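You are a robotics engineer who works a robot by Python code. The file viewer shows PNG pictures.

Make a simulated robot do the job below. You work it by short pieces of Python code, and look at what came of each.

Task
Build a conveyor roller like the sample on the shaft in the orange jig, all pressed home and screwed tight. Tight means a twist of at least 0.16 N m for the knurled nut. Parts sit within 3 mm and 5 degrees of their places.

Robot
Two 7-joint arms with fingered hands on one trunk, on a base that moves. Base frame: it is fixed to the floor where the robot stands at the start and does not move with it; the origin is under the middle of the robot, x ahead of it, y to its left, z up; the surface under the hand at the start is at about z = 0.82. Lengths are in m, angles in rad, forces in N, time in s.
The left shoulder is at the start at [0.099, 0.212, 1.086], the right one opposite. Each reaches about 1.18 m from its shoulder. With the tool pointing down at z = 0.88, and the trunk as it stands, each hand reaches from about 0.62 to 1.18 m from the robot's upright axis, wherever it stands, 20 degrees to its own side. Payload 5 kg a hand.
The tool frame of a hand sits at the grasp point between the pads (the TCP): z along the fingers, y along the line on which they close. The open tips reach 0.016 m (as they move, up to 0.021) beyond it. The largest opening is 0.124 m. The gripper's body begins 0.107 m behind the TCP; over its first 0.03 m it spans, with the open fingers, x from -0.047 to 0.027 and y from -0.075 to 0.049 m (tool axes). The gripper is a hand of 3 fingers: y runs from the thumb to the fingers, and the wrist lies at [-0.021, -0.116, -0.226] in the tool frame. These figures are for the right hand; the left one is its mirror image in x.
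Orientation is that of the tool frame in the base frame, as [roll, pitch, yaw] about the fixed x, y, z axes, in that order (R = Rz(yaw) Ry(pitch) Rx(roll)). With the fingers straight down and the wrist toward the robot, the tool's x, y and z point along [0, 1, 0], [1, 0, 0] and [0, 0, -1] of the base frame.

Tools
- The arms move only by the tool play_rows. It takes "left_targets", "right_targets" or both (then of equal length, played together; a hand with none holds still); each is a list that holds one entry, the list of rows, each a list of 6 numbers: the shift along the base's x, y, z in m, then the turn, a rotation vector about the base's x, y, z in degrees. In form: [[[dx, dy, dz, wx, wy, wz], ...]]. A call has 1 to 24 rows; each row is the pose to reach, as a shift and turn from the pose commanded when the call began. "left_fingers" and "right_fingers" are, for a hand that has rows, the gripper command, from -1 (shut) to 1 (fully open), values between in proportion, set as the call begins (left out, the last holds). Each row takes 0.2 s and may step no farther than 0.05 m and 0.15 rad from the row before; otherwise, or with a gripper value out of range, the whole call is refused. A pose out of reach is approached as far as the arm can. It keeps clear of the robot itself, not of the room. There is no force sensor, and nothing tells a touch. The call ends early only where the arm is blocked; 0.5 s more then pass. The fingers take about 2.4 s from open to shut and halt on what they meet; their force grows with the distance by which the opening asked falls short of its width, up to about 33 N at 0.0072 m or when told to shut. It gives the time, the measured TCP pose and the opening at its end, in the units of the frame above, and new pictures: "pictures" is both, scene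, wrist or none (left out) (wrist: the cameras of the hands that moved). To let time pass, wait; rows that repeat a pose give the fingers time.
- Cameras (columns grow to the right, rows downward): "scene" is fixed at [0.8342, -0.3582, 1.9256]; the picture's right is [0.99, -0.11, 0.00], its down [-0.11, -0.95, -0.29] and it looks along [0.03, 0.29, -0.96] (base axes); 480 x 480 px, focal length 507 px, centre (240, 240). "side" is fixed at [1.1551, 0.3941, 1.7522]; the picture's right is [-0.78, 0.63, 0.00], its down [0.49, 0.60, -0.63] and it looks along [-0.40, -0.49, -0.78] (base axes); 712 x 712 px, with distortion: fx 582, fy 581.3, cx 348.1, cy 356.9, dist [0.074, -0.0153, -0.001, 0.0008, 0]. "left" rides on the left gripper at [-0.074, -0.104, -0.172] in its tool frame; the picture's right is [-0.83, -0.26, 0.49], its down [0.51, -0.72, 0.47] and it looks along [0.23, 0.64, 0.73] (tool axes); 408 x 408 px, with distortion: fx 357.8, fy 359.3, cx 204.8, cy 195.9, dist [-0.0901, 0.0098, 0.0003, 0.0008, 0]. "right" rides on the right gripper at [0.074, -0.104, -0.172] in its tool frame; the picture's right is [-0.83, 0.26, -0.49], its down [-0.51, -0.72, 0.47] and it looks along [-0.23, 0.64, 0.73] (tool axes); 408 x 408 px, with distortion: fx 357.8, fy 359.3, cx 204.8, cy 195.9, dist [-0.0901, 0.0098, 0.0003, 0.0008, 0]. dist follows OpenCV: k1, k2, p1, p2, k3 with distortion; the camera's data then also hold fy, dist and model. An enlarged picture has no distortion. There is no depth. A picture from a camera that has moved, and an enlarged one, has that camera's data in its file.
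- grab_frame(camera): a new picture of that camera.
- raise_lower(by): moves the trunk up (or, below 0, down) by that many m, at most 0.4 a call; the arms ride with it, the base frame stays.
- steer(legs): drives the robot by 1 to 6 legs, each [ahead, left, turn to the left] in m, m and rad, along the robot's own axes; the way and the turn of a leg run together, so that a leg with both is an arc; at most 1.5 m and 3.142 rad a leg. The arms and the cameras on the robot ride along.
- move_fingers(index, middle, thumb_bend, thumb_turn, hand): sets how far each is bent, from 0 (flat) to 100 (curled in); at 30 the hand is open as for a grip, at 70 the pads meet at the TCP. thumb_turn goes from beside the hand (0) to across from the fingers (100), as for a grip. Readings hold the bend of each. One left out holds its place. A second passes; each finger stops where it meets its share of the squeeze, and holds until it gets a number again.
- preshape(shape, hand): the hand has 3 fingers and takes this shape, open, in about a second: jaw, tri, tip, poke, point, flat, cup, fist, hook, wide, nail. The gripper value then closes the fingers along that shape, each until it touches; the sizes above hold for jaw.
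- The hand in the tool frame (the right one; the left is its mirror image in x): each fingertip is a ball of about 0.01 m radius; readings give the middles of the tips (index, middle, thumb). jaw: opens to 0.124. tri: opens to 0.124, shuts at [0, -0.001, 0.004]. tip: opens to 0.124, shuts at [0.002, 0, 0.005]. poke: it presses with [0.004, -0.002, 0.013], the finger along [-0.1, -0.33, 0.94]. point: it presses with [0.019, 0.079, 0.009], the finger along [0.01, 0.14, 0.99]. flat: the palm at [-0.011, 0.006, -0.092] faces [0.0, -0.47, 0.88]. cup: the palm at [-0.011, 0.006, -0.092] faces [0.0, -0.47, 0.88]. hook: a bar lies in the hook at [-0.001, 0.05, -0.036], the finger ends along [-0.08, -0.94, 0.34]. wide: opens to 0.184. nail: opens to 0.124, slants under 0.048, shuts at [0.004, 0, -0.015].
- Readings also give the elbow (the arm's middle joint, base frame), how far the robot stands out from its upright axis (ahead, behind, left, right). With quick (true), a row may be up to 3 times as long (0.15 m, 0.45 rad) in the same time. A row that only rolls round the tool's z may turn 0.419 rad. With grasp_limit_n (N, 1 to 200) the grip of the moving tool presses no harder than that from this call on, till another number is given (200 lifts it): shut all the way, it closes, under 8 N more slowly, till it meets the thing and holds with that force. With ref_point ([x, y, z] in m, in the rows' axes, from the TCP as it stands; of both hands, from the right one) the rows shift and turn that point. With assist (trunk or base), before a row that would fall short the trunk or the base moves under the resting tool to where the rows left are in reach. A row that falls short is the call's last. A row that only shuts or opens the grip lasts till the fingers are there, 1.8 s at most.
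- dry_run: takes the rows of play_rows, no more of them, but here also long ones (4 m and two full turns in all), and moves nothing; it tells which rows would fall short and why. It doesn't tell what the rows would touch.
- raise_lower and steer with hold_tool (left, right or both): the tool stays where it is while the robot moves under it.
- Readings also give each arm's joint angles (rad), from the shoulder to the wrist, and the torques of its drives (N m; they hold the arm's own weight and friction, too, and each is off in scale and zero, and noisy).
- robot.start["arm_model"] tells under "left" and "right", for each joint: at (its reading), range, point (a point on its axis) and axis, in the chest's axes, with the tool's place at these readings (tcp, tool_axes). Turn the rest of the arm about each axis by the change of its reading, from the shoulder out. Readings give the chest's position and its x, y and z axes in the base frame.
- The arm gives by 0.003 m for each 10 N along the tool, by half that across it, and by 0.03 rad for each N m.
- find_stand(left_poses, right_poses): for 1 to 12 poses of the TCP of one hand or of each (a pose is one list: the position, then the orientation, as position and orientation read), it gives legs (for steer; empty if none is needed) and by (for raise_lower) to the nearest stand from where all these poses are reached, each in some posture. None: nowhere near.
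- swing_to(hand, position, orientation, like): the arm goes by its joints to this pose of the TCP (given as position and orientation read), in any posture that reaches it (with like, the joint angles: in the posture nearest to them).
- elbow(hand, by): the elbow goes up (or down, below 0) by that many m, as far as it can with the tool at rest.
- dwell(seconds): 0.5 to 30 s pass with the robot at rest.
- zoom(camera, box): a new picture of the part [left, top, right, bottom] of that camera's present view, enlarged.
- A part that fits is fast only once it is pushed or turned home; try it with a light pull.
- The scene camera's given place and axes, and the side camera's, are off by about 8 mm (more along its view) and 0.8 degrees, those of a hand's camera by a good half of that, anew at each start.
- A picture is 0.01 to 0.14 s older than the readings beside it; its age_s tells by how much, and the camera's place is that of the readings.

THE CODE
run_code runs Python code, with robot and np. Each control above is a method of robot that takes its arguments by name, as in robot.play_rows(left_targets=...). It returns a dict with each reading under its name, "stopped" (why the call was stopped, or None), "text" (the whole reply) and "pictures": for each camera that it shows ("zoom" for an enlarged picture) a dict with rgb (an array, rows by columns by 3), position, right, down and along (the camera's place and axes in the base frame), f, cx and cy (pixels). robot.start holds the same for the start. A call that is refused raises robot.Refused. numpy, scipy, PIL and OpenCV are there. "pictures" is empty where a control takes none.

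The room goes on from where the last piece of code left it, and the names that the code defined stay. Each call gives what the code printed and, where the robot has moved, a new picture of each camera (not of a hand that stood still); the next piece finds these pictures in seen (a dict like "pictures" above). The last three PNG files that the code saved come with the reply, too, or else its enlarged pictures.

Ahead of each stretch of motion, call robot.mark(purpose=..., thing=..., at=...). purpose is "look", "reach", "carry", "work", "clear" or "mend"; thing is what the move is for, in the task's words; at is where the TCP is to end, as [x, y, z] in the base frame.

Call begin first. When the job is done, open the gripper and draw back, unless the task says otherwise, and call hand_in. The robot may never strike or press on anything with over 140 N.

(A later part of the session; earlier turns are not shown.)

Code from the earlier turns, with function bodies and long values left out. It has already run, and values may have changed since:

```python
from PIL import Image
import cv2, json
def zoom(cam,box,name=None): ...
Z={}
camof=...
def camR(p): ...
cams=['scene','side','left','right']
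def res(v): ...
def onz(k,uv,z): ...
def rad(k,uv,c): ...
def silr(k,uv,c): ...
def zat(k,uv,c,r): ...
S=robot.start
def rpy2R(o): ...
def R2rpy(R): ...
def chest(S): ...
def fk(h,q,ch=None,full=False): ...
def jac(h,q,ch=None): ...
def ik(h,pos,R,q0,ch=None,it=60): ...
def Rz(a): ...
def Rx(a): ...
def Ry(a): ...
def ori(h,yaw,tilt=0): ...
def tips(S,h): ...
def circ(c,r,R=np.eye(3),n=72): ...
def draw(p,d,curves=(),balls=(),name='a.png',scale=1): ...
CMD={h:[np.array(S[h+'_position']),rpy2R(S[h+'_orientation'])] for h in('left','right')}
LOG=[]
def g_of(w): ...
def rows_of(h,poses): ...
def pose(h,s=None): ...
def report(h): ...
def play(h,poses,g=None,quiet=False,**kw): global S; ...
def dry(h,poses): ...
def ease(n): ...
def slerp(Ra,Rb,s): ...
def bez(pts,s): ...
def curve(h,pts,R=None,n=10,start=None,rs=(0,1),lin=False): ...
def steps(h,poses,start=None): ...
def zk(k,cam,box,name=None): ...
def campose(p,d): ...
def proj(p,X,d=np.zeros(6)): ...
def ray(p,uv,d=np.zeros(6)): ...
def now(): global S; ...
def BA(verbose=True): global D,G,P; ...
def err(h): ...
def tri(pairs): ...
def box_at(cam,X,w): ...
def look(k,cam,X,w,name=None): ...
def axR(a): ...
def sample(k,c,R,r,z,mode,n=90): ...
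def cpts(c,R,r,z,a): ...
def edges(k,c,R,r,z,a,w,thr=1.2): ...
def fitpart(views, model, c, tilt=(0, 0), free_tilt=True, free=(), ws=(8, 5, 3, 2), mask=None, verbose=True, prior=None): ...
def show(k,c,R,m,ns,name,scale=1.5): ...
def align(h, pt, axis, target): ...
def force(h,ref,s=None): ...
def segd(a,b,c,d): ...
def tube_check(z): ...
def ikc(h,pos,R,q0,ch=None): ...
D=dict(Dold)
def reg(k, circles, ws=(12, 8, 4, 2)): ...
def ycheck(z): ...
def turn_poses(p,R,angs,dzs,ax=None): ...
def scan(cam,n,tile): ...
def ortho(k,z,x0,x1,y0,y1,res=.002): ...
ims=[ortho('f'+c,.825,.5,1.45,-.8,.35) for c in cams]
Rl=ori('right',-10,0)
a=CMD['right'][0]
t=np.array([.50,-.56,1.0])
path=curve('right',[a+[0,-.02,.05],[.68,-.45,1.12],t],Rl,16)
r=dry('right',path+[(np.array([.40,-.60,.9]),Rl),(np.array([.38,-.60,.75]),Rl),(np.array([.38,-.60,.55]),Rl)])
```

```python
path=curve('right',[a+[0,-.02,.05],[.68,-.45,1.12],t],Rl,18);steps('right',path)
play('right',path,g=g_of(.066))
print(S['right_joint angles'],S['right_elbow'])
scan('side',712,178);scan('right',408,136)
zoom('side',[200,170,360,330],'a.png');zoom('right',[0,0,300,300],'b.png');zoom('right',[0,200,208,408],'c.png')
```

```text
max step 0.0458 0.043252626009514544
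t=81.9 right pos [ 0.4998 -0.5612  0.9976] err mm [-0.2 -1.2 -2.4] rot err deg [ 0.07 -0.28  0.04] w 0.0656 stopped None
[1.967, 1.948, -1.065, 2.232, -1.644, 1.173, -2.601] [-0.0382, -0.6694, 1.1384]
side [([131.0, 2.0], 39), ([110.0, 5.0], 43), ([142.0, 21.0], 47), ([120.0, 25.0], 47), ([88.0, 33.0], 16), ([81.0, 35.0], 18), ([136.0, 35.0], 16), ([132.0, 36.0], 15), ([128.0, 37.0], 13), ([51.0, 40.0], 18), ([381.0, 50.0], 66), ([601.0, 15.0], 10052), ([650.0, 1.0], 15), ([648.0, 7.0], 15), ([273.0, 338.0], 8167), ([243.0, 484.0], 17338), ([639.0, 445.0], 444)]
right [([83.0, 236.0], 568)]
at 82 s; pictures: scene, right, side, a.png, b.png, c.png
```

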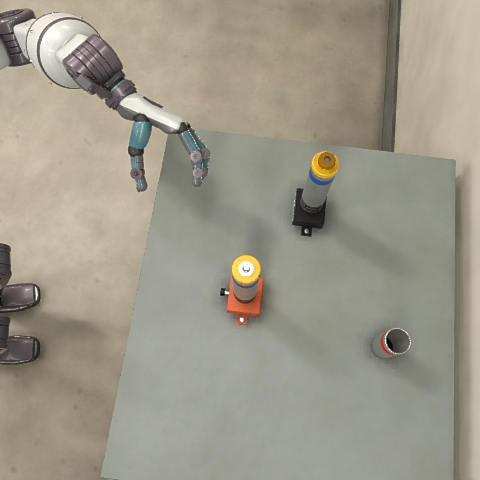

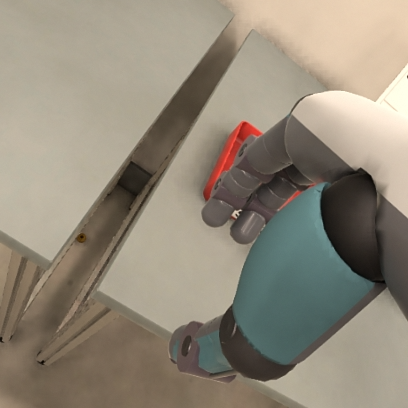

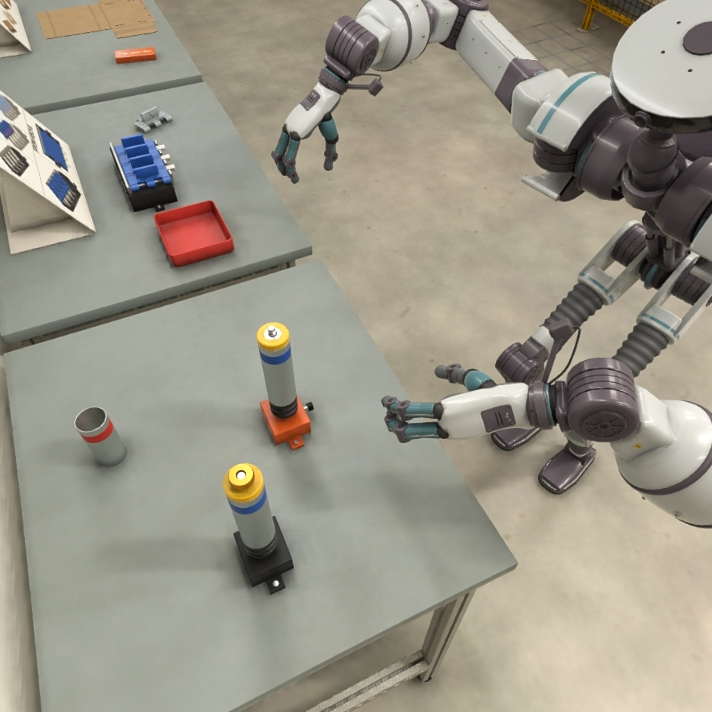

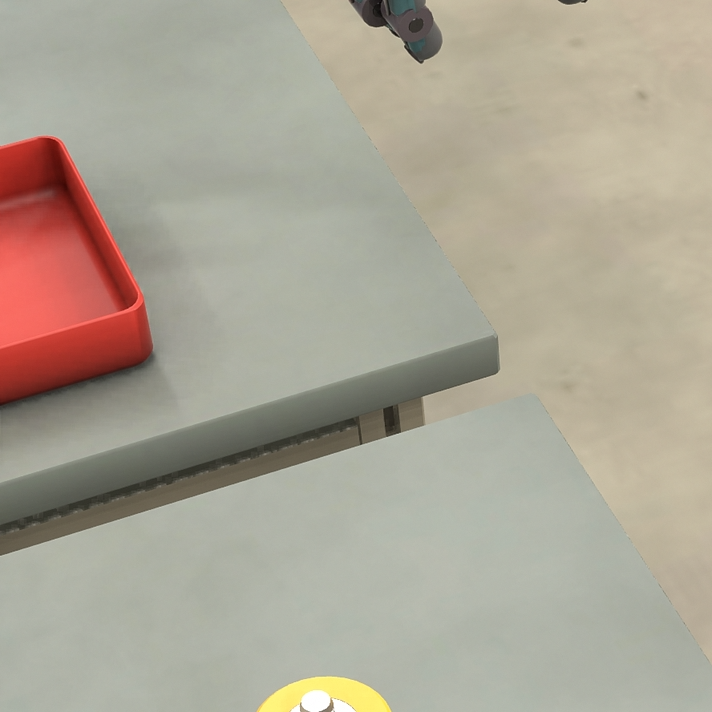

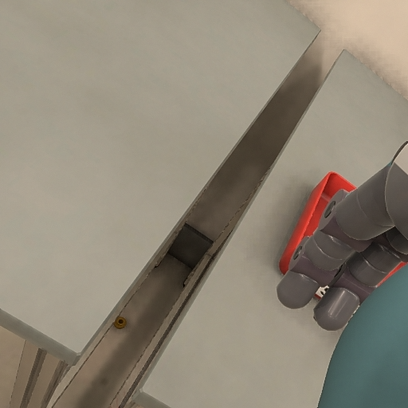

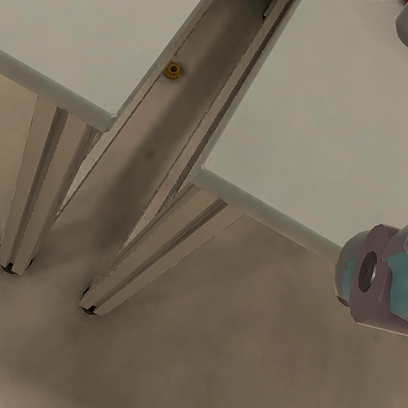

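```python
p=zk('g1','right',[48,203,116,271]);Image.fromarray(p['rgb']).resize((816,816),Image.LANCZOS).save('a.png')
p=zk('g2','right',[0,130,240,370]);im=np.clip(p['rgb'].astype(float)*1.7,0,255).astype(np.uint8);Image.fromarray(im).resize((1020,1020),Image.LANCZOS).save('b.png')
p=zk('g3','side',[200,560,500,712+0] if 0 else [260,512,500,712]);Image.fromarray(p['rgb']).save('c.png')
Z['fright']=robot.grab_frame(camera='right')['pictures']['right']
print(onz('fright',(83,237),.012),Z['fright']['position'])
for uv in[(5,338),(45,358)]:print('foot',onz('fright',uv,0.0))
for uv in[(47,264),(235,18),(97,290),(253,29)]:print('top corner',onz('fright',uv,.82))
```

```text
[ 0.9738 -0.5739  0.012 ] [ 0.4098 -0.4704  1.1697]
foot [ 0.603  -0.4603  0.    ]
foot [ 0.5782 -0.5833  0.    ]
top corner [ 0.541  -0.4764  0.82  ]
top corner [ 1.2043 -0.6453  0.82  ]
top corner [ 0.5315 -0.5297  0.82  ]
top corner [ 1.2065 -0.6948  0.82  ]
at 82 s; pictures: a.png, b.png, c.png
```

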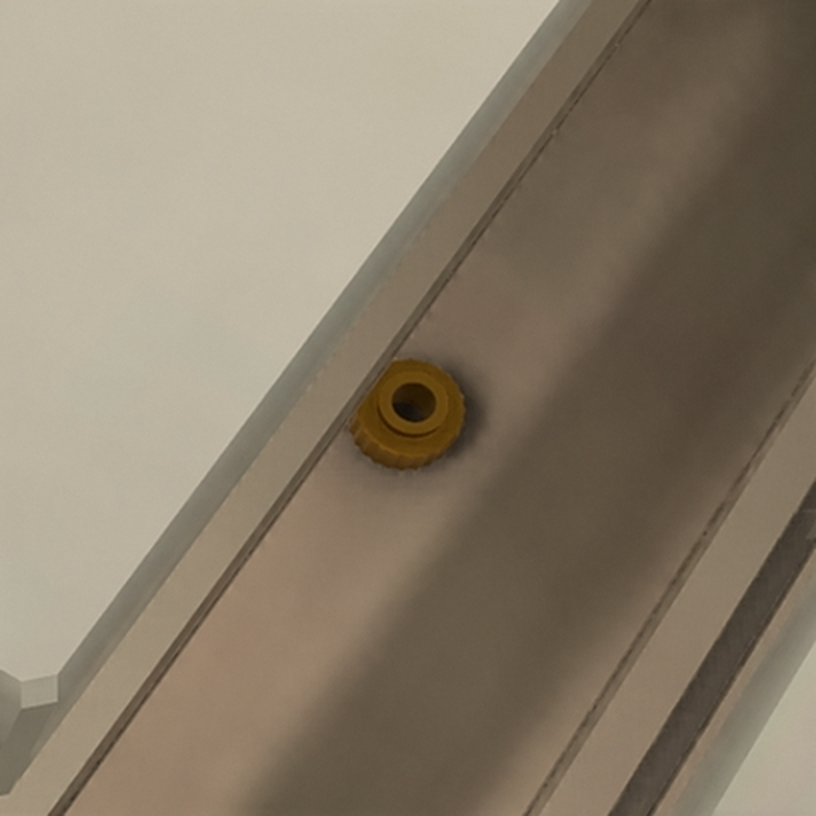

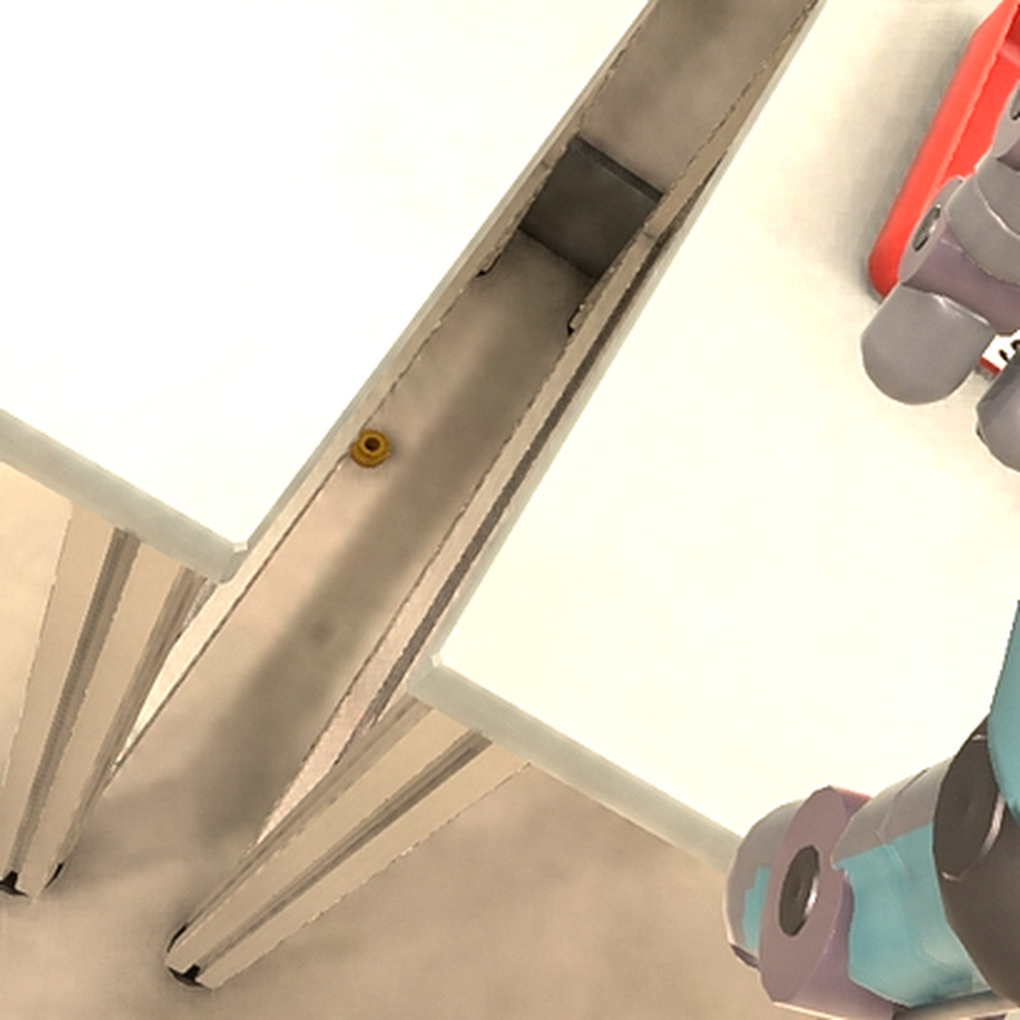

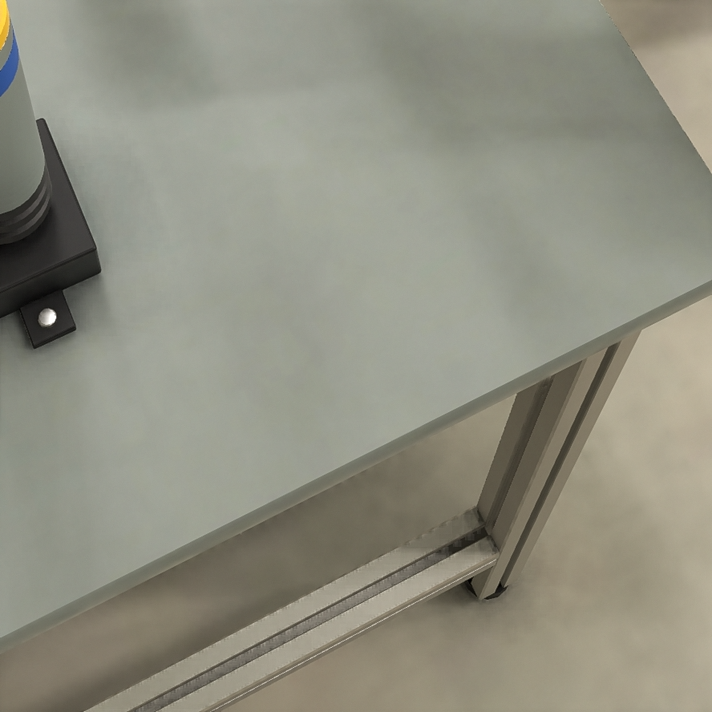

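```python
cA=onz('fside',(318,261),.82);cB=onz('fside',(517,565),.82)
vv=(cB-cA)/np.linalg.norm(cB-cA);uu=np.array([vv[1],-vv[0],0]);print(vv,np.degrees(np.arctan2(uu[1],uu[0])),np.linalg.norm(cB-cA))
TO=np.r_[cA[:2],0];TR=np.array([uu,vv,[0,0,1.]]).T
toT=lambda X:(np.asarray(X)-TO)@TR
frT=lambda x:TO+np.asarray(x)@TR.T
def onv(k,uv,v,i=1):
    o,d=ray(Z[k],uv,D[camof[k]]);o=toT(o);d=d@TR;return o+d*(v-o[i])/d[i]
p=zk('g4','side',[380,600,492,712]);Image.fromarray(np.clip(p['rgb']*1.4,0,255).astype(np.uint8)).resize((1068,1068),Image.LANCZOS).save('a.png')
print('nut',toT(onz('g1',(206.5,201),.015)))
for uv in[(30,895),(60,868),(168,968),(205,988),(180,930),(487,272),(572,330),(522,230),(595,275)]:print(uv,toT(onz('g2',np.array(uv)*.4,0.005)))
Z['R0']=robot.start['pictures']['right'];camof['R0']='right'
Image.fromarray(np.clip(Z['R0']['rgb'][280:408,20:200]*1.5,0,255).astype(np.uint8)).resize((1080,768),Image.LANCZOS).save('b.png')
print(robot.find_stand(left_poses=[[.974,-.574,.02]+R2rpy(ori('left',-14,60)).tolist()])['text'])
```

```text
[0.2336 0.9723 0.    ] -13.509617772403022 0.7945196095736545
nut [0.4285 0.0056 0.015 ]
(30, 895) [0.034  0.0183 0.005 ]
(60, 868) [0.0554 0.0127 0.005 ]
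(168, 968) [ 0.0324 -0.0834  0.005 ]
(205, 988) [ 0.0318 -0.1115  0.005 ]
(180, 930) [ 0.0552 -0.0766  0.005 ]
(487, 272) [0.6419 0.0108 0.005 ]
(572, 330) [ 0.6384 -0.0846  0.005 ]
(522, 230) [0.7046 0.0069 0.005 ]
(595, 275) [ 0.7069 -0.0751  0.005 ]
legs: [[0.375, -0.15, 0.0], [0.0, 0.0, -1.047]]
by: -0.2
at 82 s; pictures: scene, side, a.png, b.png
```

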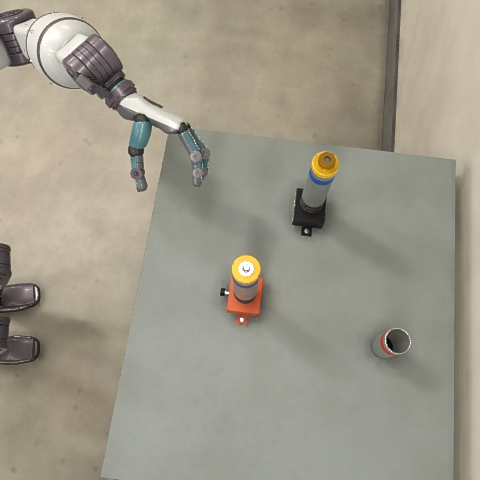

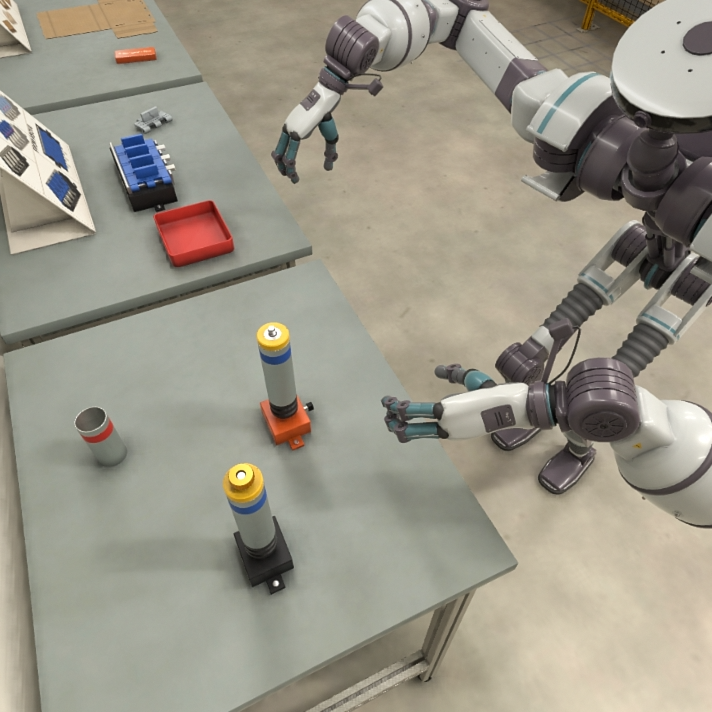

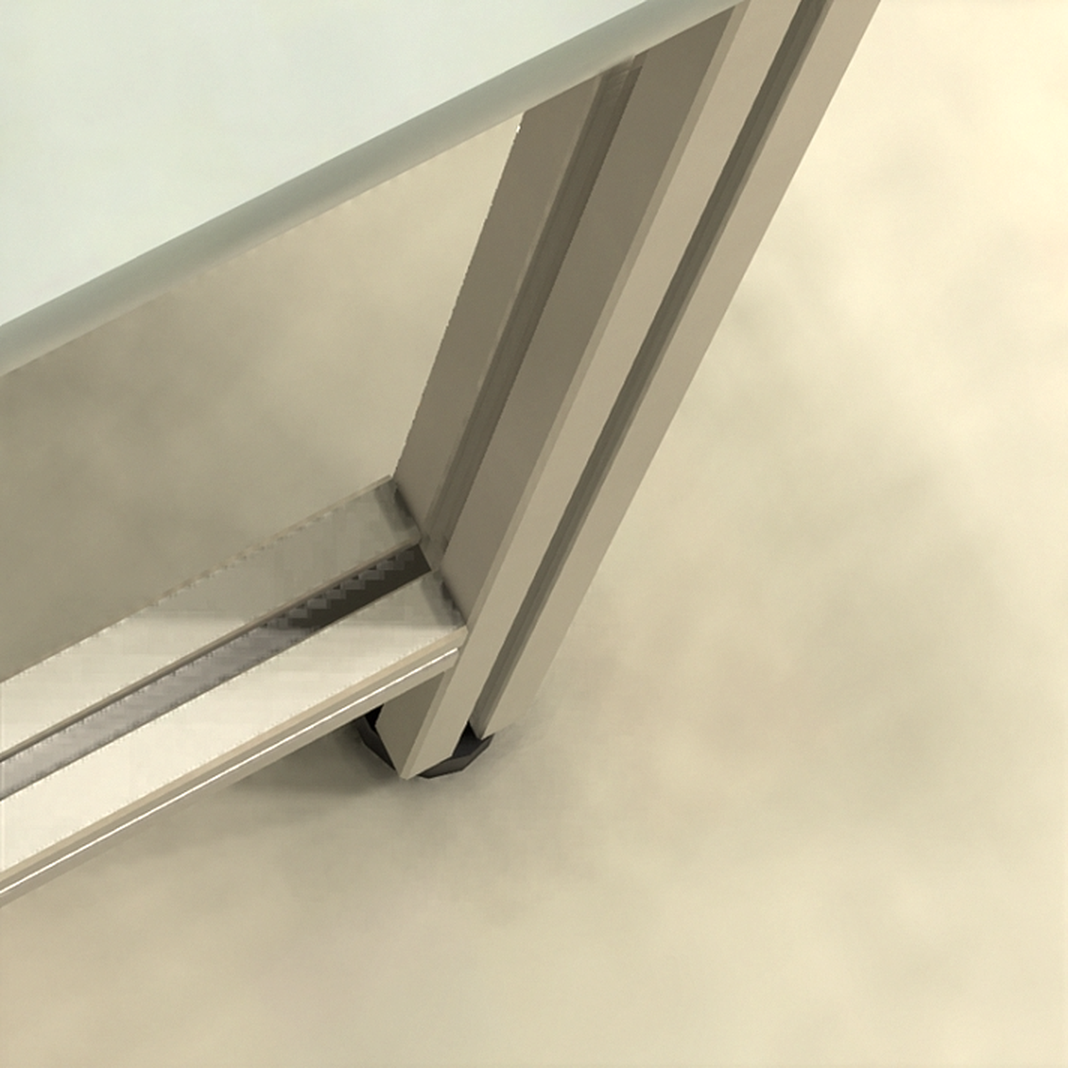

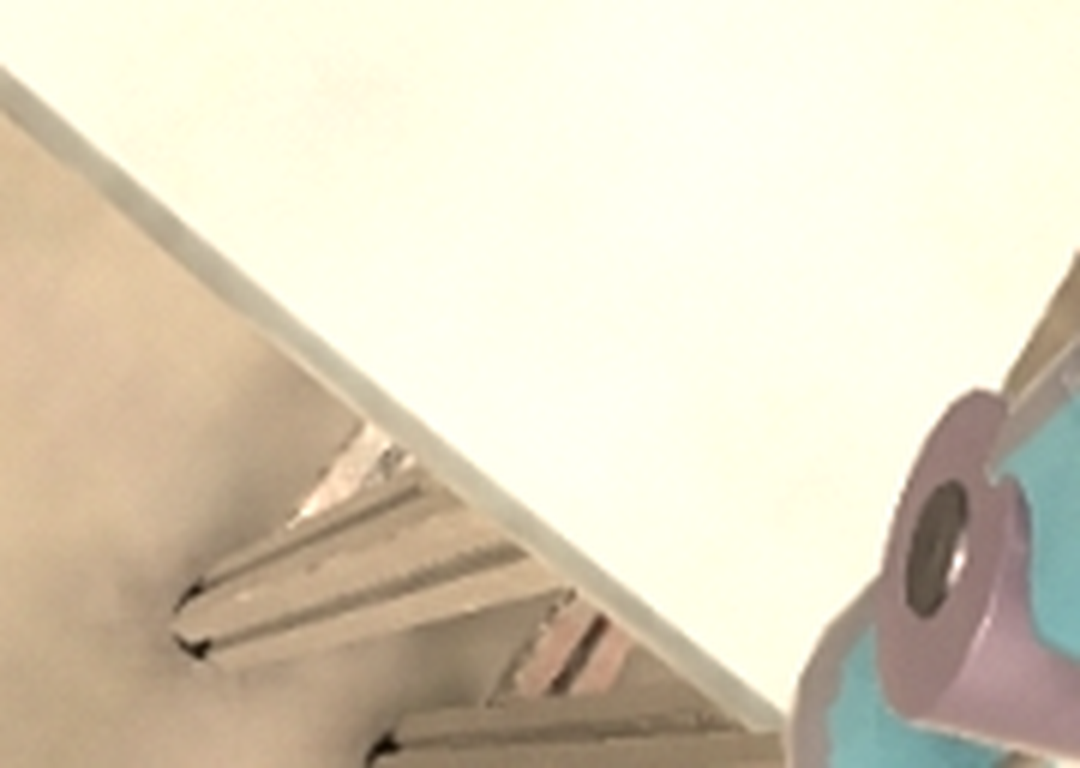

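```python
s=712/1068
f1=toT(onz('g4',(405*s,779*s),.012));f2=toT(onz('g4',(492*s,733*s),.012));print('leg foot corners',f1,f2)
print('rail top outer',onv('g4',(467*s,632*s),f1[1]),'rail bottom outer',onv('g4',(448*s,672*s),f1[1]))
zt=onv('g4',(467*s,632*s),f1[1])[2];print('rail top inner',toT(onz('g4',(393*s,476*s),zt)))
print('leg top corner',onv('g4',(738*s,8*s),f1[1]))
zoom('side',[470,210,712,510],'a.png');zoom('side',[470,0,712,242],'b.png');zoom('scene',[0,230,160,390],'c.png')
Z['fscene']=robot.grab_frame(camera='scene')['pictures']['scene']
for uv in[(40,296),(40,349)]:print('toe',onz('fscene',uv,.02))
print(S['stands out'])
```

```text
leg foot corners [0.0723 0.7717 0.012 ] [0.0449 0.7721 0.012 ]
rail top outer [0.0733 0.7717 0.1897] rail bottom outer [0.0739 0.7717 0.1463]
rail top inner [0.0723 0.7325 0.1897]
leg top corner [0.074  0.7717 0.6855]
toe [0.12   0.0934 0.02  ]
toe [ 0.1219 -0.1063  0.02  ]
[0.836, 0.297, 0.634, 0.75]
at 82 s; pictures: a.png, b.png, c.png
```

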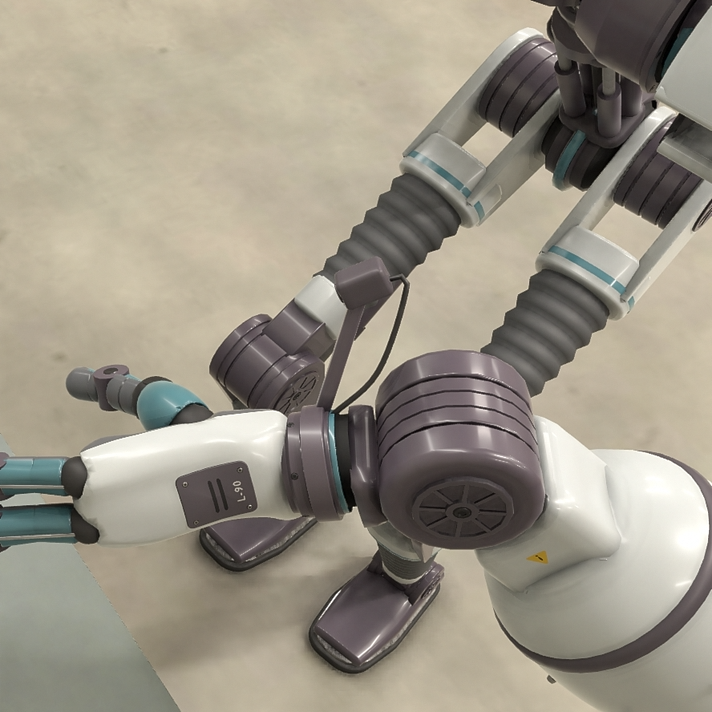

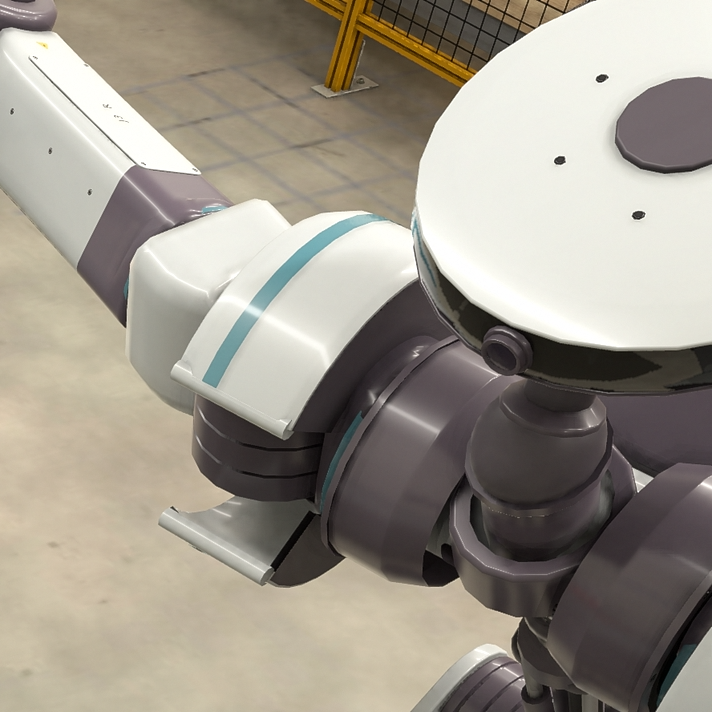

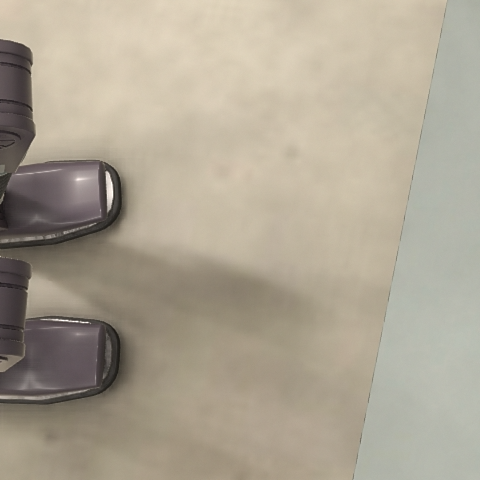

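```python
def play2(pl,pr,gl=None,gr=None,**kw):
    global S
    a={'left_targets':[rows_of('left',pl)],'right_targets':[rows_of('right',pr)]}
    if gl is not None:a['left_fingers']=gl
    if gr is not None:a['right_fingers']=gr
    S=robot.play_rows(**a,**kw);LOG.append(S)
    CMD['left']=[np.array(pl[-1][0]),pl[-1][1]];CMD['right']=[np.array(pr[-1][0]),pr[-1][1]]
    if S['stopped']:print('STOPPED',S['text'])
    report('left');report('right')
RL=ori('left',-15,50);RR=ori('right',-10,0)
pl=curve('left',[[.60,.2,1.06],[.52,.27,.9],[.46,.2,.58]],RL,20);steps('left',pl)
pr=curve('right',[[.36,-.62,1.0],[.27,-.6,.85],[.2,-.55,.58]],RR,20);steps('right',pr)
for a,b in zip(pl,pr):print(toT(a[0]),toT(b[0]))
r=robot.dry_run(left_targets=[rows_of('left',pl)],right_targets=[rows_of('right',pr)]);print(r['text'])
```

```text
max step 0.0451 0.021128777407756847
max step 0.0391 2.7587741099336684e-17
[0.053  0.5623 1.0316] [-0.041  -0.1011  0.9997]
[0.0379 0.5719 1.0331] [-0.0537 -0.11    0.9984]
[0.0181 0.5842 1.0335] [-0.0704 -0.1209  0.9949]
[-0.0059  0.599   1.0315] [-0.0905 -0.1328  0.9878]
[-0.0336  0.6154  1.0251] [-0.1134 -0.1447  0.9757]
[-0.0636  0.6323  1.0124] [-0.1375 -0.1552  0.9578]
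[-0.094   0.648   0.9918] [-0.1616 -0.1634  0.9343]
[-0.1227  0.6608  0.9632] [-0.1846 -0.1692  0.9061]
[-0.1481  0.6697  0.9281] [-0.206  -0.1726  0.8744]
[-0.1697  0.6745  0.8888] [-0.2256 -0.174   0.8406]
[-0.1875  0.6758  0.8473] [-0.2433 -0.1739  0.8056]
[-0.2021  0.6742  0.8055] [-0.2591 -0.1726  0.7707]
[-0.2138  0.6704  0.7648] [-0.2732 -0.1706  0.7366]
[-0.2232  0.6653  0.7263] [-0.2855 -0.1681  0.7043]
[-0.2307  0.6594  0.6908] [-0.2961 -0.1653  0.6744]
[-0.2366  0.6533  0.6591] [-0.3052 -0.1627  0.6476]
[-0.2412  0.6474  0.6318] [-0.3127 -0.1602  0.6244]
[-0.2446  0.6422  0.6093] [-0.3187 -0.158   0.6052]
[-0.247  0.638  0.592] [-0.3232 -0.1563  0.5903]
[-0.2487  0.6349  0.58  ] [-0.3263 -0.1551  0.58  ]
every row is in reach
left fingertips at the last pose, as now bent (base frame): [[0.509, 0.177, 0.582], [0.512, 0.193, 0.564], [0.409, 0.21, 0.576]]
right fingertips at the last pose, as now bent (base frame): [[0.243, -0.55, 0.575], [0.24, -0.573, 0.575], [0.157, -0.543, 0.576]]
at 82 s; pictures: scene, side
```

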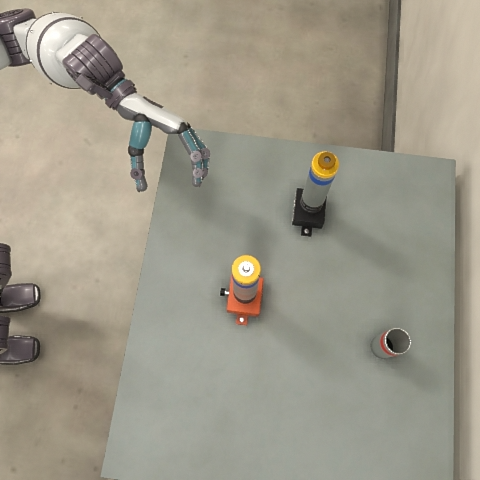

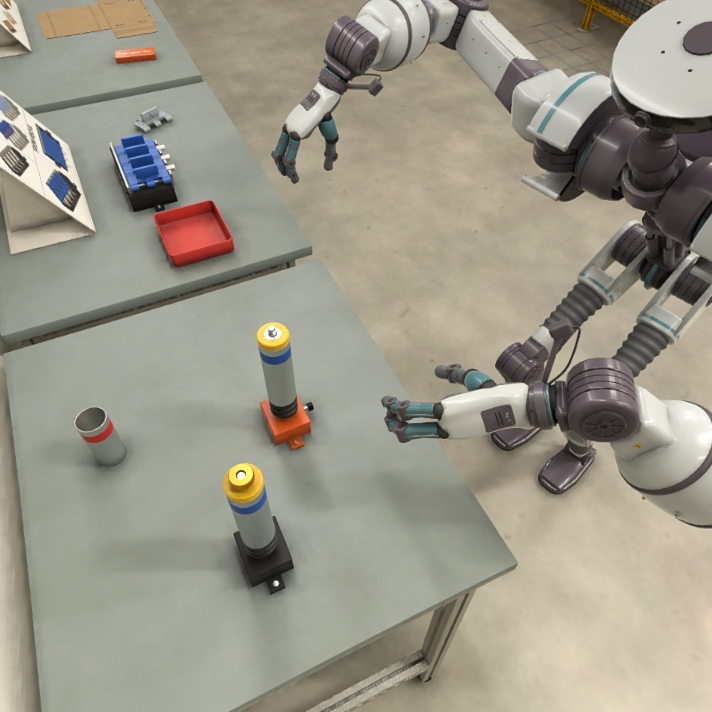

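```python
robot.mark(purpose='mend',thing='knurled nut (fetch it from the floor)',at=[.974,-.574,.02])
play2(pl,pr,gl=g_of(.06))
def resync():
    for h in('left','right'): CMD[h]=list(pose(h))
if not S['stopped']:
    S=robot.raise_lower(by=-.27);LOG.append(S);resync();print(S['text'])
```

```text
t=86.3 left pos [0.4613 0.1998 0.5767] err mm [ 1.3 -0.2 -3.3] rot err deg [-0.04  0.15  0.19] w 0.0595 stopped None
t=86.3 right pos [ 0.2019 -0.5508  0.5792] err mm [ 1.9 -0.8 -0.8] rot err deg [ 0.09 -0.17  0.04] w 0.0656 stopped None
time: 90.1
left_position: [0.46, 0.1994, 0.308]
left_orientation: [-3.135, 0.873, 1.318]
left_gripper_width: 0.0595
left_shape: jaw
left_bend: [51.0, 51.0, 51.0, 100.0]
left_fingertips: [[-0.0076, 0.0396, 0.0044], [0.0154, 0.04, 0.0044], [0.0002, -0.041, 0.0034]]
left_joint angles: [0.188, 1.147, -0.175, 2.196, 1.803, -0.347, -0.131]
left_joint torques: [7.32, 20.14, 10.53, 9.62, 0.38, 0.12, -0.22]
left_elbow: [0.0782, 0.6442, 0.6363]
right_position: [0.1997, -0.5512, 0.31]
right_orientation: [3.141, -0.002, 1.397]
right_gripper_width: 0.0656
right_shape: jaw
right_bend: [49.0, 49.0, 49.0, 100.0]
right_fingertips: [[0.008, 0.0419, 0.005], [-0.0154, 0.0429, 0.0041], [-0.0001, -0.0435, 0.0039]]
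right_joint angles: [2.18, 2.52, -2.412, 2.283, -2.812, 0.131, -2.421]
right_joint torques: [-19.82, 5.98, 9.48, 5.54, 0.25, -1.38, 0.19]
right_elbow: [-0.1998, -0.511, 0.8734]
trunk travel left (down, up): [-0.005, 0.558]
robot x, y, heading: [-0.0002, -0.0012, 0.0]
stands out: [0.553, 0.297, 0.741, 0.649]
chest position: [0.1567, 0.001, 0.8311]
chest axes: [[0.6736, 0.0, -0.7391], [0.0, 1.0, 0.0001], [0.7391, 0.0, 0.6736]]
at 90 s; pictures: scene, right, left, side
```

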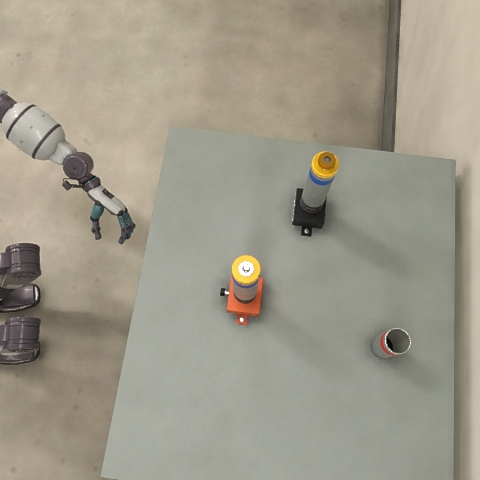

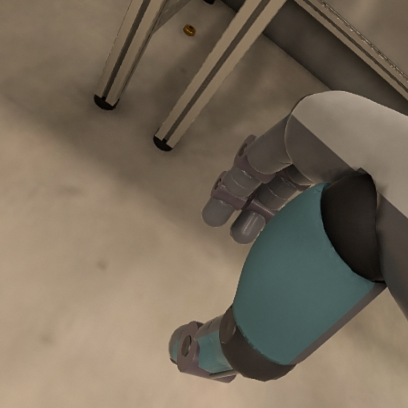

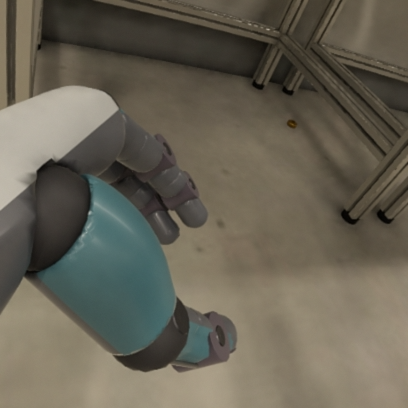

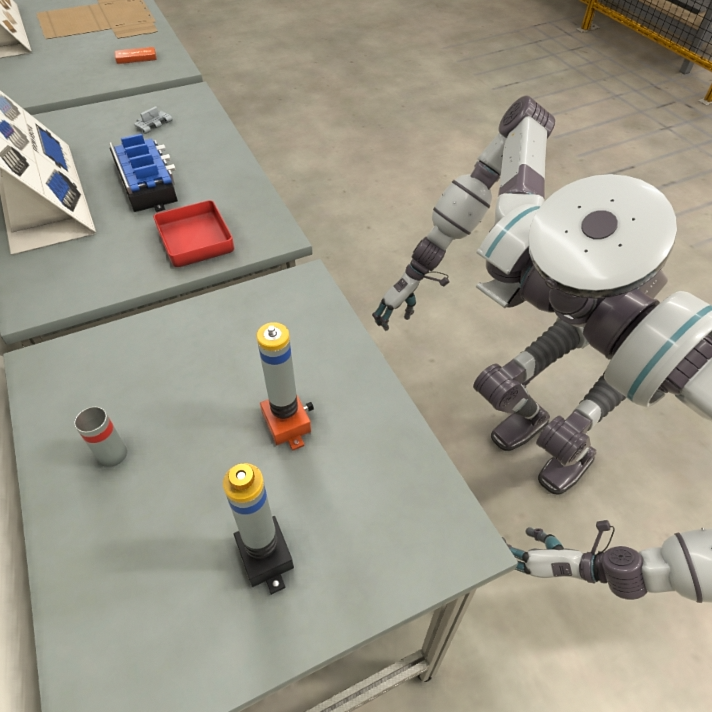

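```python
def bright(p,name,k=1.8,n=816): Image.fromarray(np.clip(p['rgb']*k,0,255).astype(np.uint8)).resize((n,n),Image.LANCZOS).save(name)
bright(zk('g5','left',[258,90,326,158]),'a.png',2.2);bright(zk('g6','right',[155,0,223,68]),'b.png',2.2);bright(zk('g7','left',[178,0,408,230]),'c.png',2.2,1020)
def blob(k,smin=130):
    hsv=cv2.cvtColor(Z[k]['rgb'],cv2.COLOR_RGB2HSV);m=((hsv[...,0]>13)&(hsv[...,0]<32)&(hsv[...,1]>smin)&(hsv[...,2]>12)).astype(np.uint8)
    n,lab,st,ce=cv2.connectedComponentsWithStats(m);i=1+st[1:,4].argmax();return (st[i,0]+st[i,2]/2,st[i,1]+st[i,3]/2)
nf=tri([('g5',blob('g5',150)),('g6',blob('g6',150)),('g1',blob('g1'))]);print(toT(nf))
Z['fside']=robot.grab_frame(camera='side')['pictures']['side']
def ony(k,uv,y):
    o,d=ray(Z[k],uv,D[camof[k]]);return o+d*(y-o[1])/d[1]
print('head top centre',ony('fside',(599,224),0),'head front',ony('fside',(558,288),0),'knee',ony('fside',(492,380),-.1),'shoulder guard',ony('fside',(484,252),-.21),ony('fside',(480,287),-.21))
```

```text
tri [ 0.9721 -0.571   0.004 ] miss mm [np.float64(1.59), np.float64(1.12), np.float64(0.58)]
[0.4293 0.0049 0.004 ]
head top centre [ 0.2582 -0.      1.0669] head front [0.3183 0.     0.9442] knee [ 0.2762 -0.1     0.5088] shoulder guard [ 0.2837 -0.21    0.8779] [ 0.2671 -0.21    0.7601]
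at 90 s; pictures: a.png, b.png, c.png
```

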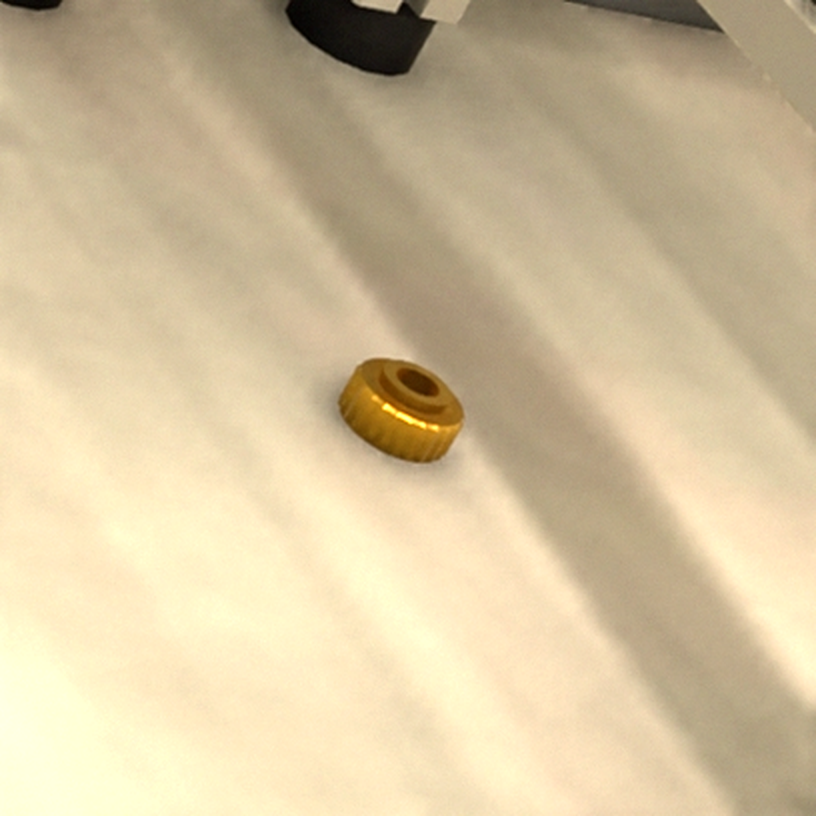

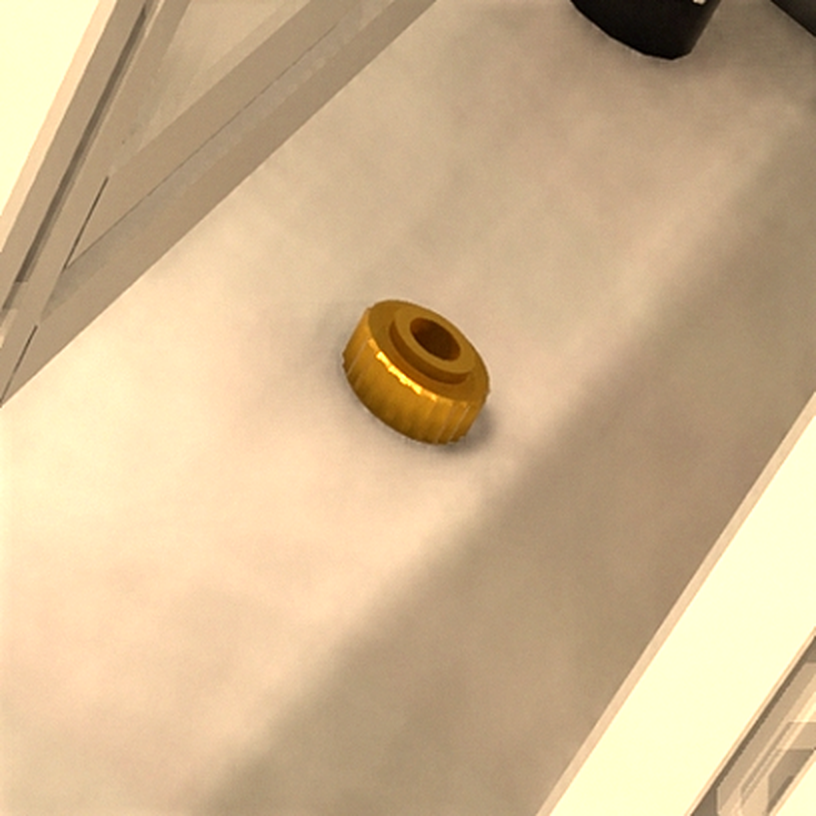

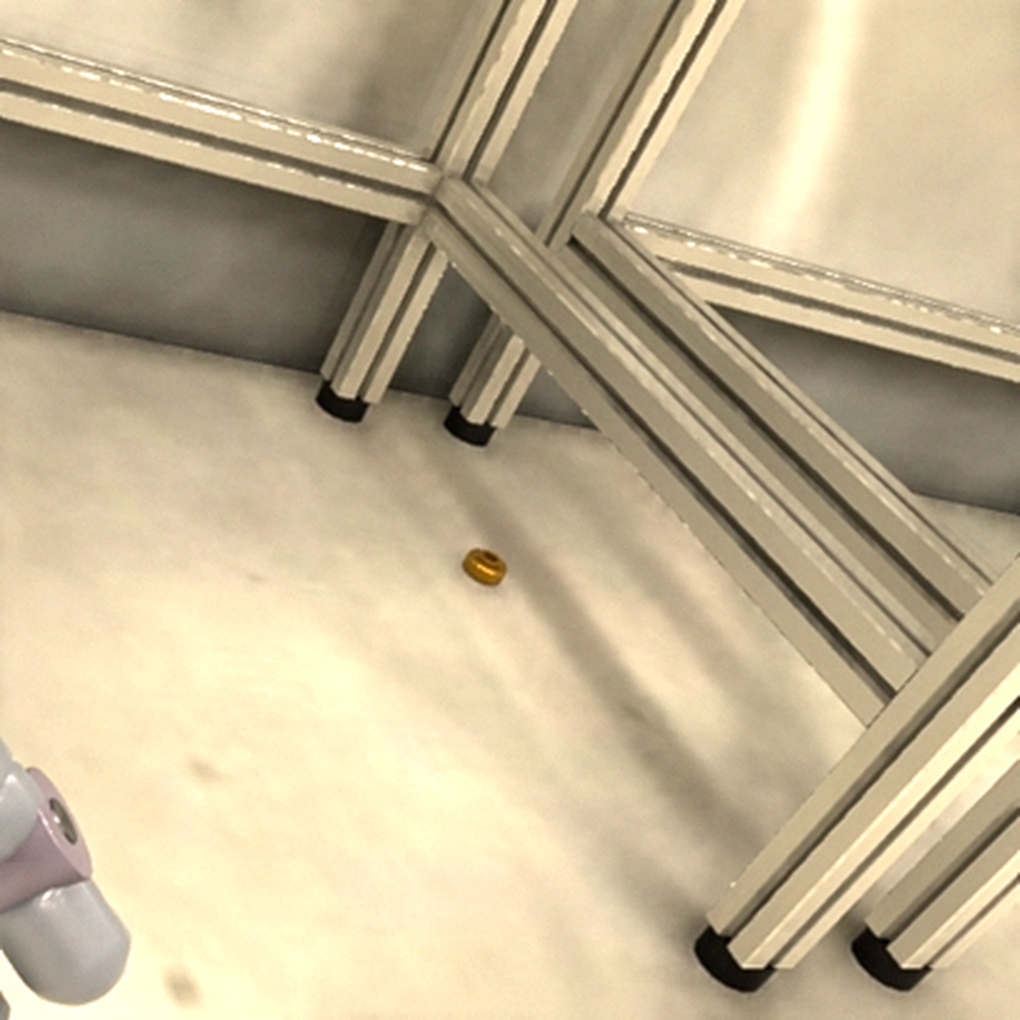

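```python
HD=np.degrees(np.arctan2(uu[1],uu[0]))
cp0,cR0=chest(S)
def chest_at(b,hd,cp=None,cR=None): return np.r_[b[:2],0]+Rz(hd)@(cp0 if cp is None else cp),Rz(hd)@(cR0 if cR is None else cR)
BOX={'top':([0,0,.79],[.69,.795,.82]),'frame':([.03,.02,.745],[.66,.775,.79]),'rail':([.03,.02,.146],[.66,.062,.19]),'rail2':([.03,.73,.146],[.66,.775,.19]),'rear':([.61,.02,.146],[.66,.775,.19]),
 'leg':([.03,.018,0],[.075,.062,.79]),'leg2':([.03,.73,0],[.075,.775,.79]),'leg3':([.61,.018,0],[.66,.062,.79]),'ntop':([0,-.9,.745],[.69,-.055,.82]),'nleg':([.03,-.122,0],[.075,-.078,.79]),'nrail':([.03,-.122,.146],[.66,-.078,.19])}
def spheres(h,q,ch):
    p,R,pts,ax=fk(h,q,ch,True);m=-1 if h=='left' else 1;o=[]
    def seg(n,a,b,r,k=8):
        for t in np.linspace(0,1,k):o.append((n,a+t*(b-a),r))
    o.append(('shoulder',pts[1],.125));seg('upper',pts[2],pts[3],.06);seg('fore',pts[3],pts[5],.055);seg('bulb',pts[4]+.3*(pts[5]-pts[4]),pts[4]+.6*(pts[5]-pts[4]),.078,3)
    o.append(('wrist',pts[5],.062));T=lambda x,y,z:p+R@[m*x,y,z]
    seg('hand',T(-.021,-.116,-.226),T(-.012,0,-.115),.04,5);o.append(('cam',T(.074,-.104,-.172),.022));seg('stalk',T(.074,-.104,-.172),T(0,-.09,-.19),.008,4)
    seg('index',T(.015,.04,-.095),T(.012,.06,-.04),.014,3);seg('thumb',T(0,-.055,-.11),T(0,-.05,-.04),.02,3)
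    return o
def clear(h,q,ch):
    best={}
    for n,c,r in spheres(h,q,ch):
        x=toT(c)
        for b,(l,u) in BOX.items():
            d=np.linalg.norm(x-np.clip(x,l,u))-r
            if d<best.get(n,(9,))[0]:best[n]=(round(float(d),3),b)
    return {k:v for k,v in best.items() if v[0]<.09}
bs=frT([-.36,.04,0]);ch=chest_at(bs,HD);print(bs)
for tilt,dy in((50,-10),(50,-20),(55,-10),(55,0),(60,0)):
    q=np.array(S['left_joint angles']);print(tilt,dy)
    for x in([.2,.22,.25],[.40,.13,.08],[.429,.007,.014]):
        for it in range(3):q,e=ikc('left',frT(x),ori('left',HD+dy,tilt),q,ch)
        print('   ',q.round(2),round(e,4),'elbow',toT(fk('left',q,ch,True)[2][3]).round(2),clear('left',q,ch))
print(clear('right',S['right_joint angles'],ch))
```

```text
[ 0.2128 -0.3525  0.    ]
50 -10
    [ 0.53  0.93 -0.36  1.99  1.56 -0.45  0.07] 0.0 elbow [-0.25  0.63  0.52] {'shoulder': (0.065, 'top')}
    [ 1.04  0.44 -0.54  1.22  1.65 -0.61 -0.32] 0.0 elbow [-0.07  0.44  0.39] {'shoulder': (0.065, 'top'), 'index': (0.072, 'rail')}
    [ 1.15  0.18 -0.56  0.88  1.67 -0.56 -0.52] 0.0 elbow [-0.01  0.32  0.38] {'shoulder': (0.065, 'top'), 'wrist': (0.087, 'rail'), 'hand': (0.038, 'rail'), 'cam': (0.024, 'rail'), 'stalk': (0.038, 'rail'), 'index': (0.045, 'rail'), 'thumb': (0.052, 'rail')}
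50 -20
    [ 0.61  0.91 -0.37  1.92  1.71 -0.64 -0.14] 0.0 elbow [-0.22  0.62  0.51] {'shoulder': (0.065, 'top')}
    [ 1.12  0.42 -0.55  1.1   1.71 -0.8  -0.48] 0.0 elbow [-0.04  0.43  0.4 ] {'shoulder': (0.065, 'top'), 'index': (0.062, 'rail')}
    [ 1.24  0.15 -0.55  0.73  1.71 -0.75 -0.68] 0.0 elbow [0.03 0.31 0.39] {'shoulder': (0.065, 'top'), 'hand': (0.036, 'rail'), 'cam': (0.038, 'rail'), 'stalk': (0.052, 'rail'), 'index': (0.045, 'rail'), 'thumb': (0.055, 'rail')}
55 -10
    [ 0.51  0.88 -0.31  1.94  1.75 -0.5  -0.1 ] 0.0 elbow [-0.26  0.62  0.51] {'shoulder': (0.065, 'top')}
    [ 1.04  0.42 -0.51  1.15  1.79 -0.68 -0.43] 0.0 elbow [-0.07  0.43  0.39] {'shoulder': (0.065, 'top'), 'index': (0.075, 'rail')}
    [ 1.16  0.15 -0.49  0.79  1.78 -0.65 -0.65] 0.0 elbow [-0.01  0.31  0.38] {'shoulder': (0.065, 'top'), 'hand': (0.048, 'rail'), 'cam': (0.038, 'rail'), 'stalk': (0.052, 'rail'), 'index': (0.052, 'rail'), 'thumb': (0.061, 'rail')}
55 0
    [ 0.43  0.89 -0.31  2.01  1.52 -0.31  0.17] 0.0 elbow [-0.28  0.62  0.52] {'shoulder': (0.065, 'top')}
    [ 0.96  0.43 -0.51  1.25  1.72 -0.47 -0.29] 0.0 elbow [-0.1   0.44  0.38] {'shoulder': (0.065, 'top'), 'index': (0.086, 'rail')}
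    [ 1.07  0.15 -0.48  0.92  1.75 -0.45 -0.54] 0.0 elbow [-0.05  0.31  0.36] {'shoulder': (0.065, 'top'), 'fore': (0.088, 'rail'), 'wrist': (0.081, 'rail'), 'hand': (0.049, 'rail'), 'cam': (0.021, 'rail'), 'stalk': (0.035, 'rail'), 'index': (0.053, 'rail'), 'thumb': (0.057, 'rail')}
60 0
    [ 0.41  0.82 -0.26  1.96  1.79 -0.38 -0.08] 0.0 elbow [-0.29  0.6   0.5 ] {'shoulder': (0.065, 'top')}
    [ 0.93  0.34 -0.35  1.19  1.76 -0.61 -0.41] 0.0 elbow [-0.11  0.4   0.37] {'shoulder': (0.065, 'top'), 'index': (0.089, 'rail')}
    [ 1.07  0.09 -0.34  0.84  1.8  -0.58 -0.68] 0.0 elbow [-0.04  0.28  0.36] {'shoulder': (0.065, 'top'), 'hand': (0.059, 'rail'), 'cam': (0.035, 'rail'), 'stalk': (0.049, 'rail'), 'index': (0.06, 'rail'), 'thumb': (0.067, 'rail')}
{'shoulder': (0.065, 'ntop')}
at 90 s; pictures: none, as the robot has not moved
```

```python
def leg_to(b,hd):
    x,y,th=S['robot x, y, heading'];d=(Rz(-np.degrees(th))@np.r_[b[0]-x,b[1]-y,0])[:2];t=np.radians(hd)-th
    V=np.eye(2) if abs(t)<1e-6 else np.array([[np.sin(t),np.cos(t)-1],[1-np.cos(t),np.sin(t)]])/t
    return [float(v) for v in np.linalg.solve(V,d)]+[float(t)]
lg=leg_to(frT([-.365,.04,0]),HD);print(lg)
S=robot.steer(legs=[lg]);LOG.append(S);resync();print(S['text'])
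print('base',toT(np.r_[S['robot x, y, heading'][:2],0]))
if not S['stopped']:
    S=robot.preshape(shape='tip',hand='left');LOG.append(S);print(S['left_fingertips'],S['left_bend'],S['left_gripper_width'])
```

```text
[0.24840294600968746, -0.32393576045958916, -0.23578731081437468]
time: 93.4
left_position: [0.7013, -0.2589, 0.307]
left_orientation: [-3.134, 0.87, 1.092]
left_gripper_width: 0.0595
left_shape: jaw
left_bend: [51.0, 51.0, 51.0, 100.0]
left_fingertips: [[-0.0076, 0.0396, 0.0044], [0.0154, 0.04, 0.0044], [0.0002, -0.041, 0.0034]]
left_joint angles: [0.19, 1.148, -0.176, 2.196, 1.801, -0.347, -0.129]
left_joint torques: [6.32, 19.65, 10.41, 8.88, 0.47, -0.02, -0.17]
left_elbow: [0.4266, 0.2627, 0.6338]
right_position: [0.2811, -0.9318, 0.3097]
right_orientation: [-3.14, -0.002, 1.174]
right_gripper_width: 0.0656
right_shape: jaw
right_bend: [49.0, 49.0, 49.0, 100.0]
right_fingertips: [[0.008, 0.0419, 0.005], [-0.0154, 0.0429, 0.0041], [-0.0001, -0.0435, 0.0039]]
right_joint angles: [2.18, 2.52, -2.412, 2.281, -2.81, 0.131, -2.421]
right_joint torques: [-19.53, 7.32, 8.41, 5.89, 0.26, -1.17, 0.11]
right_elbow: [-0.1019, -0.8006, 0.873]
trunk travel left (down, up): [-0.007, 0.556]
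robot x, y, heading: [0.205, -0.3478, -0.225]
stands out: [0.553, 0.297, 0.741, 0.65]
chest position: [0.3614, -0.3852, 0.8323]
chest axes: [[0.6563, -0.15, -0.7394], [0.2231, 0.9748, 0.0003], [0.7207, -0.1652, 0.6732]]
base [-0.3686  0.0427  0.    ]
[[0.0004, 0.0683, 0.0039], [0.0138, -0.0042, -0.0543], [-0.0005, -0.0709, 0.0017]] [31.0, 91.0, 34.0, 97.0] 0.1159
at 94 s; pictures: scene, right, left, side
```

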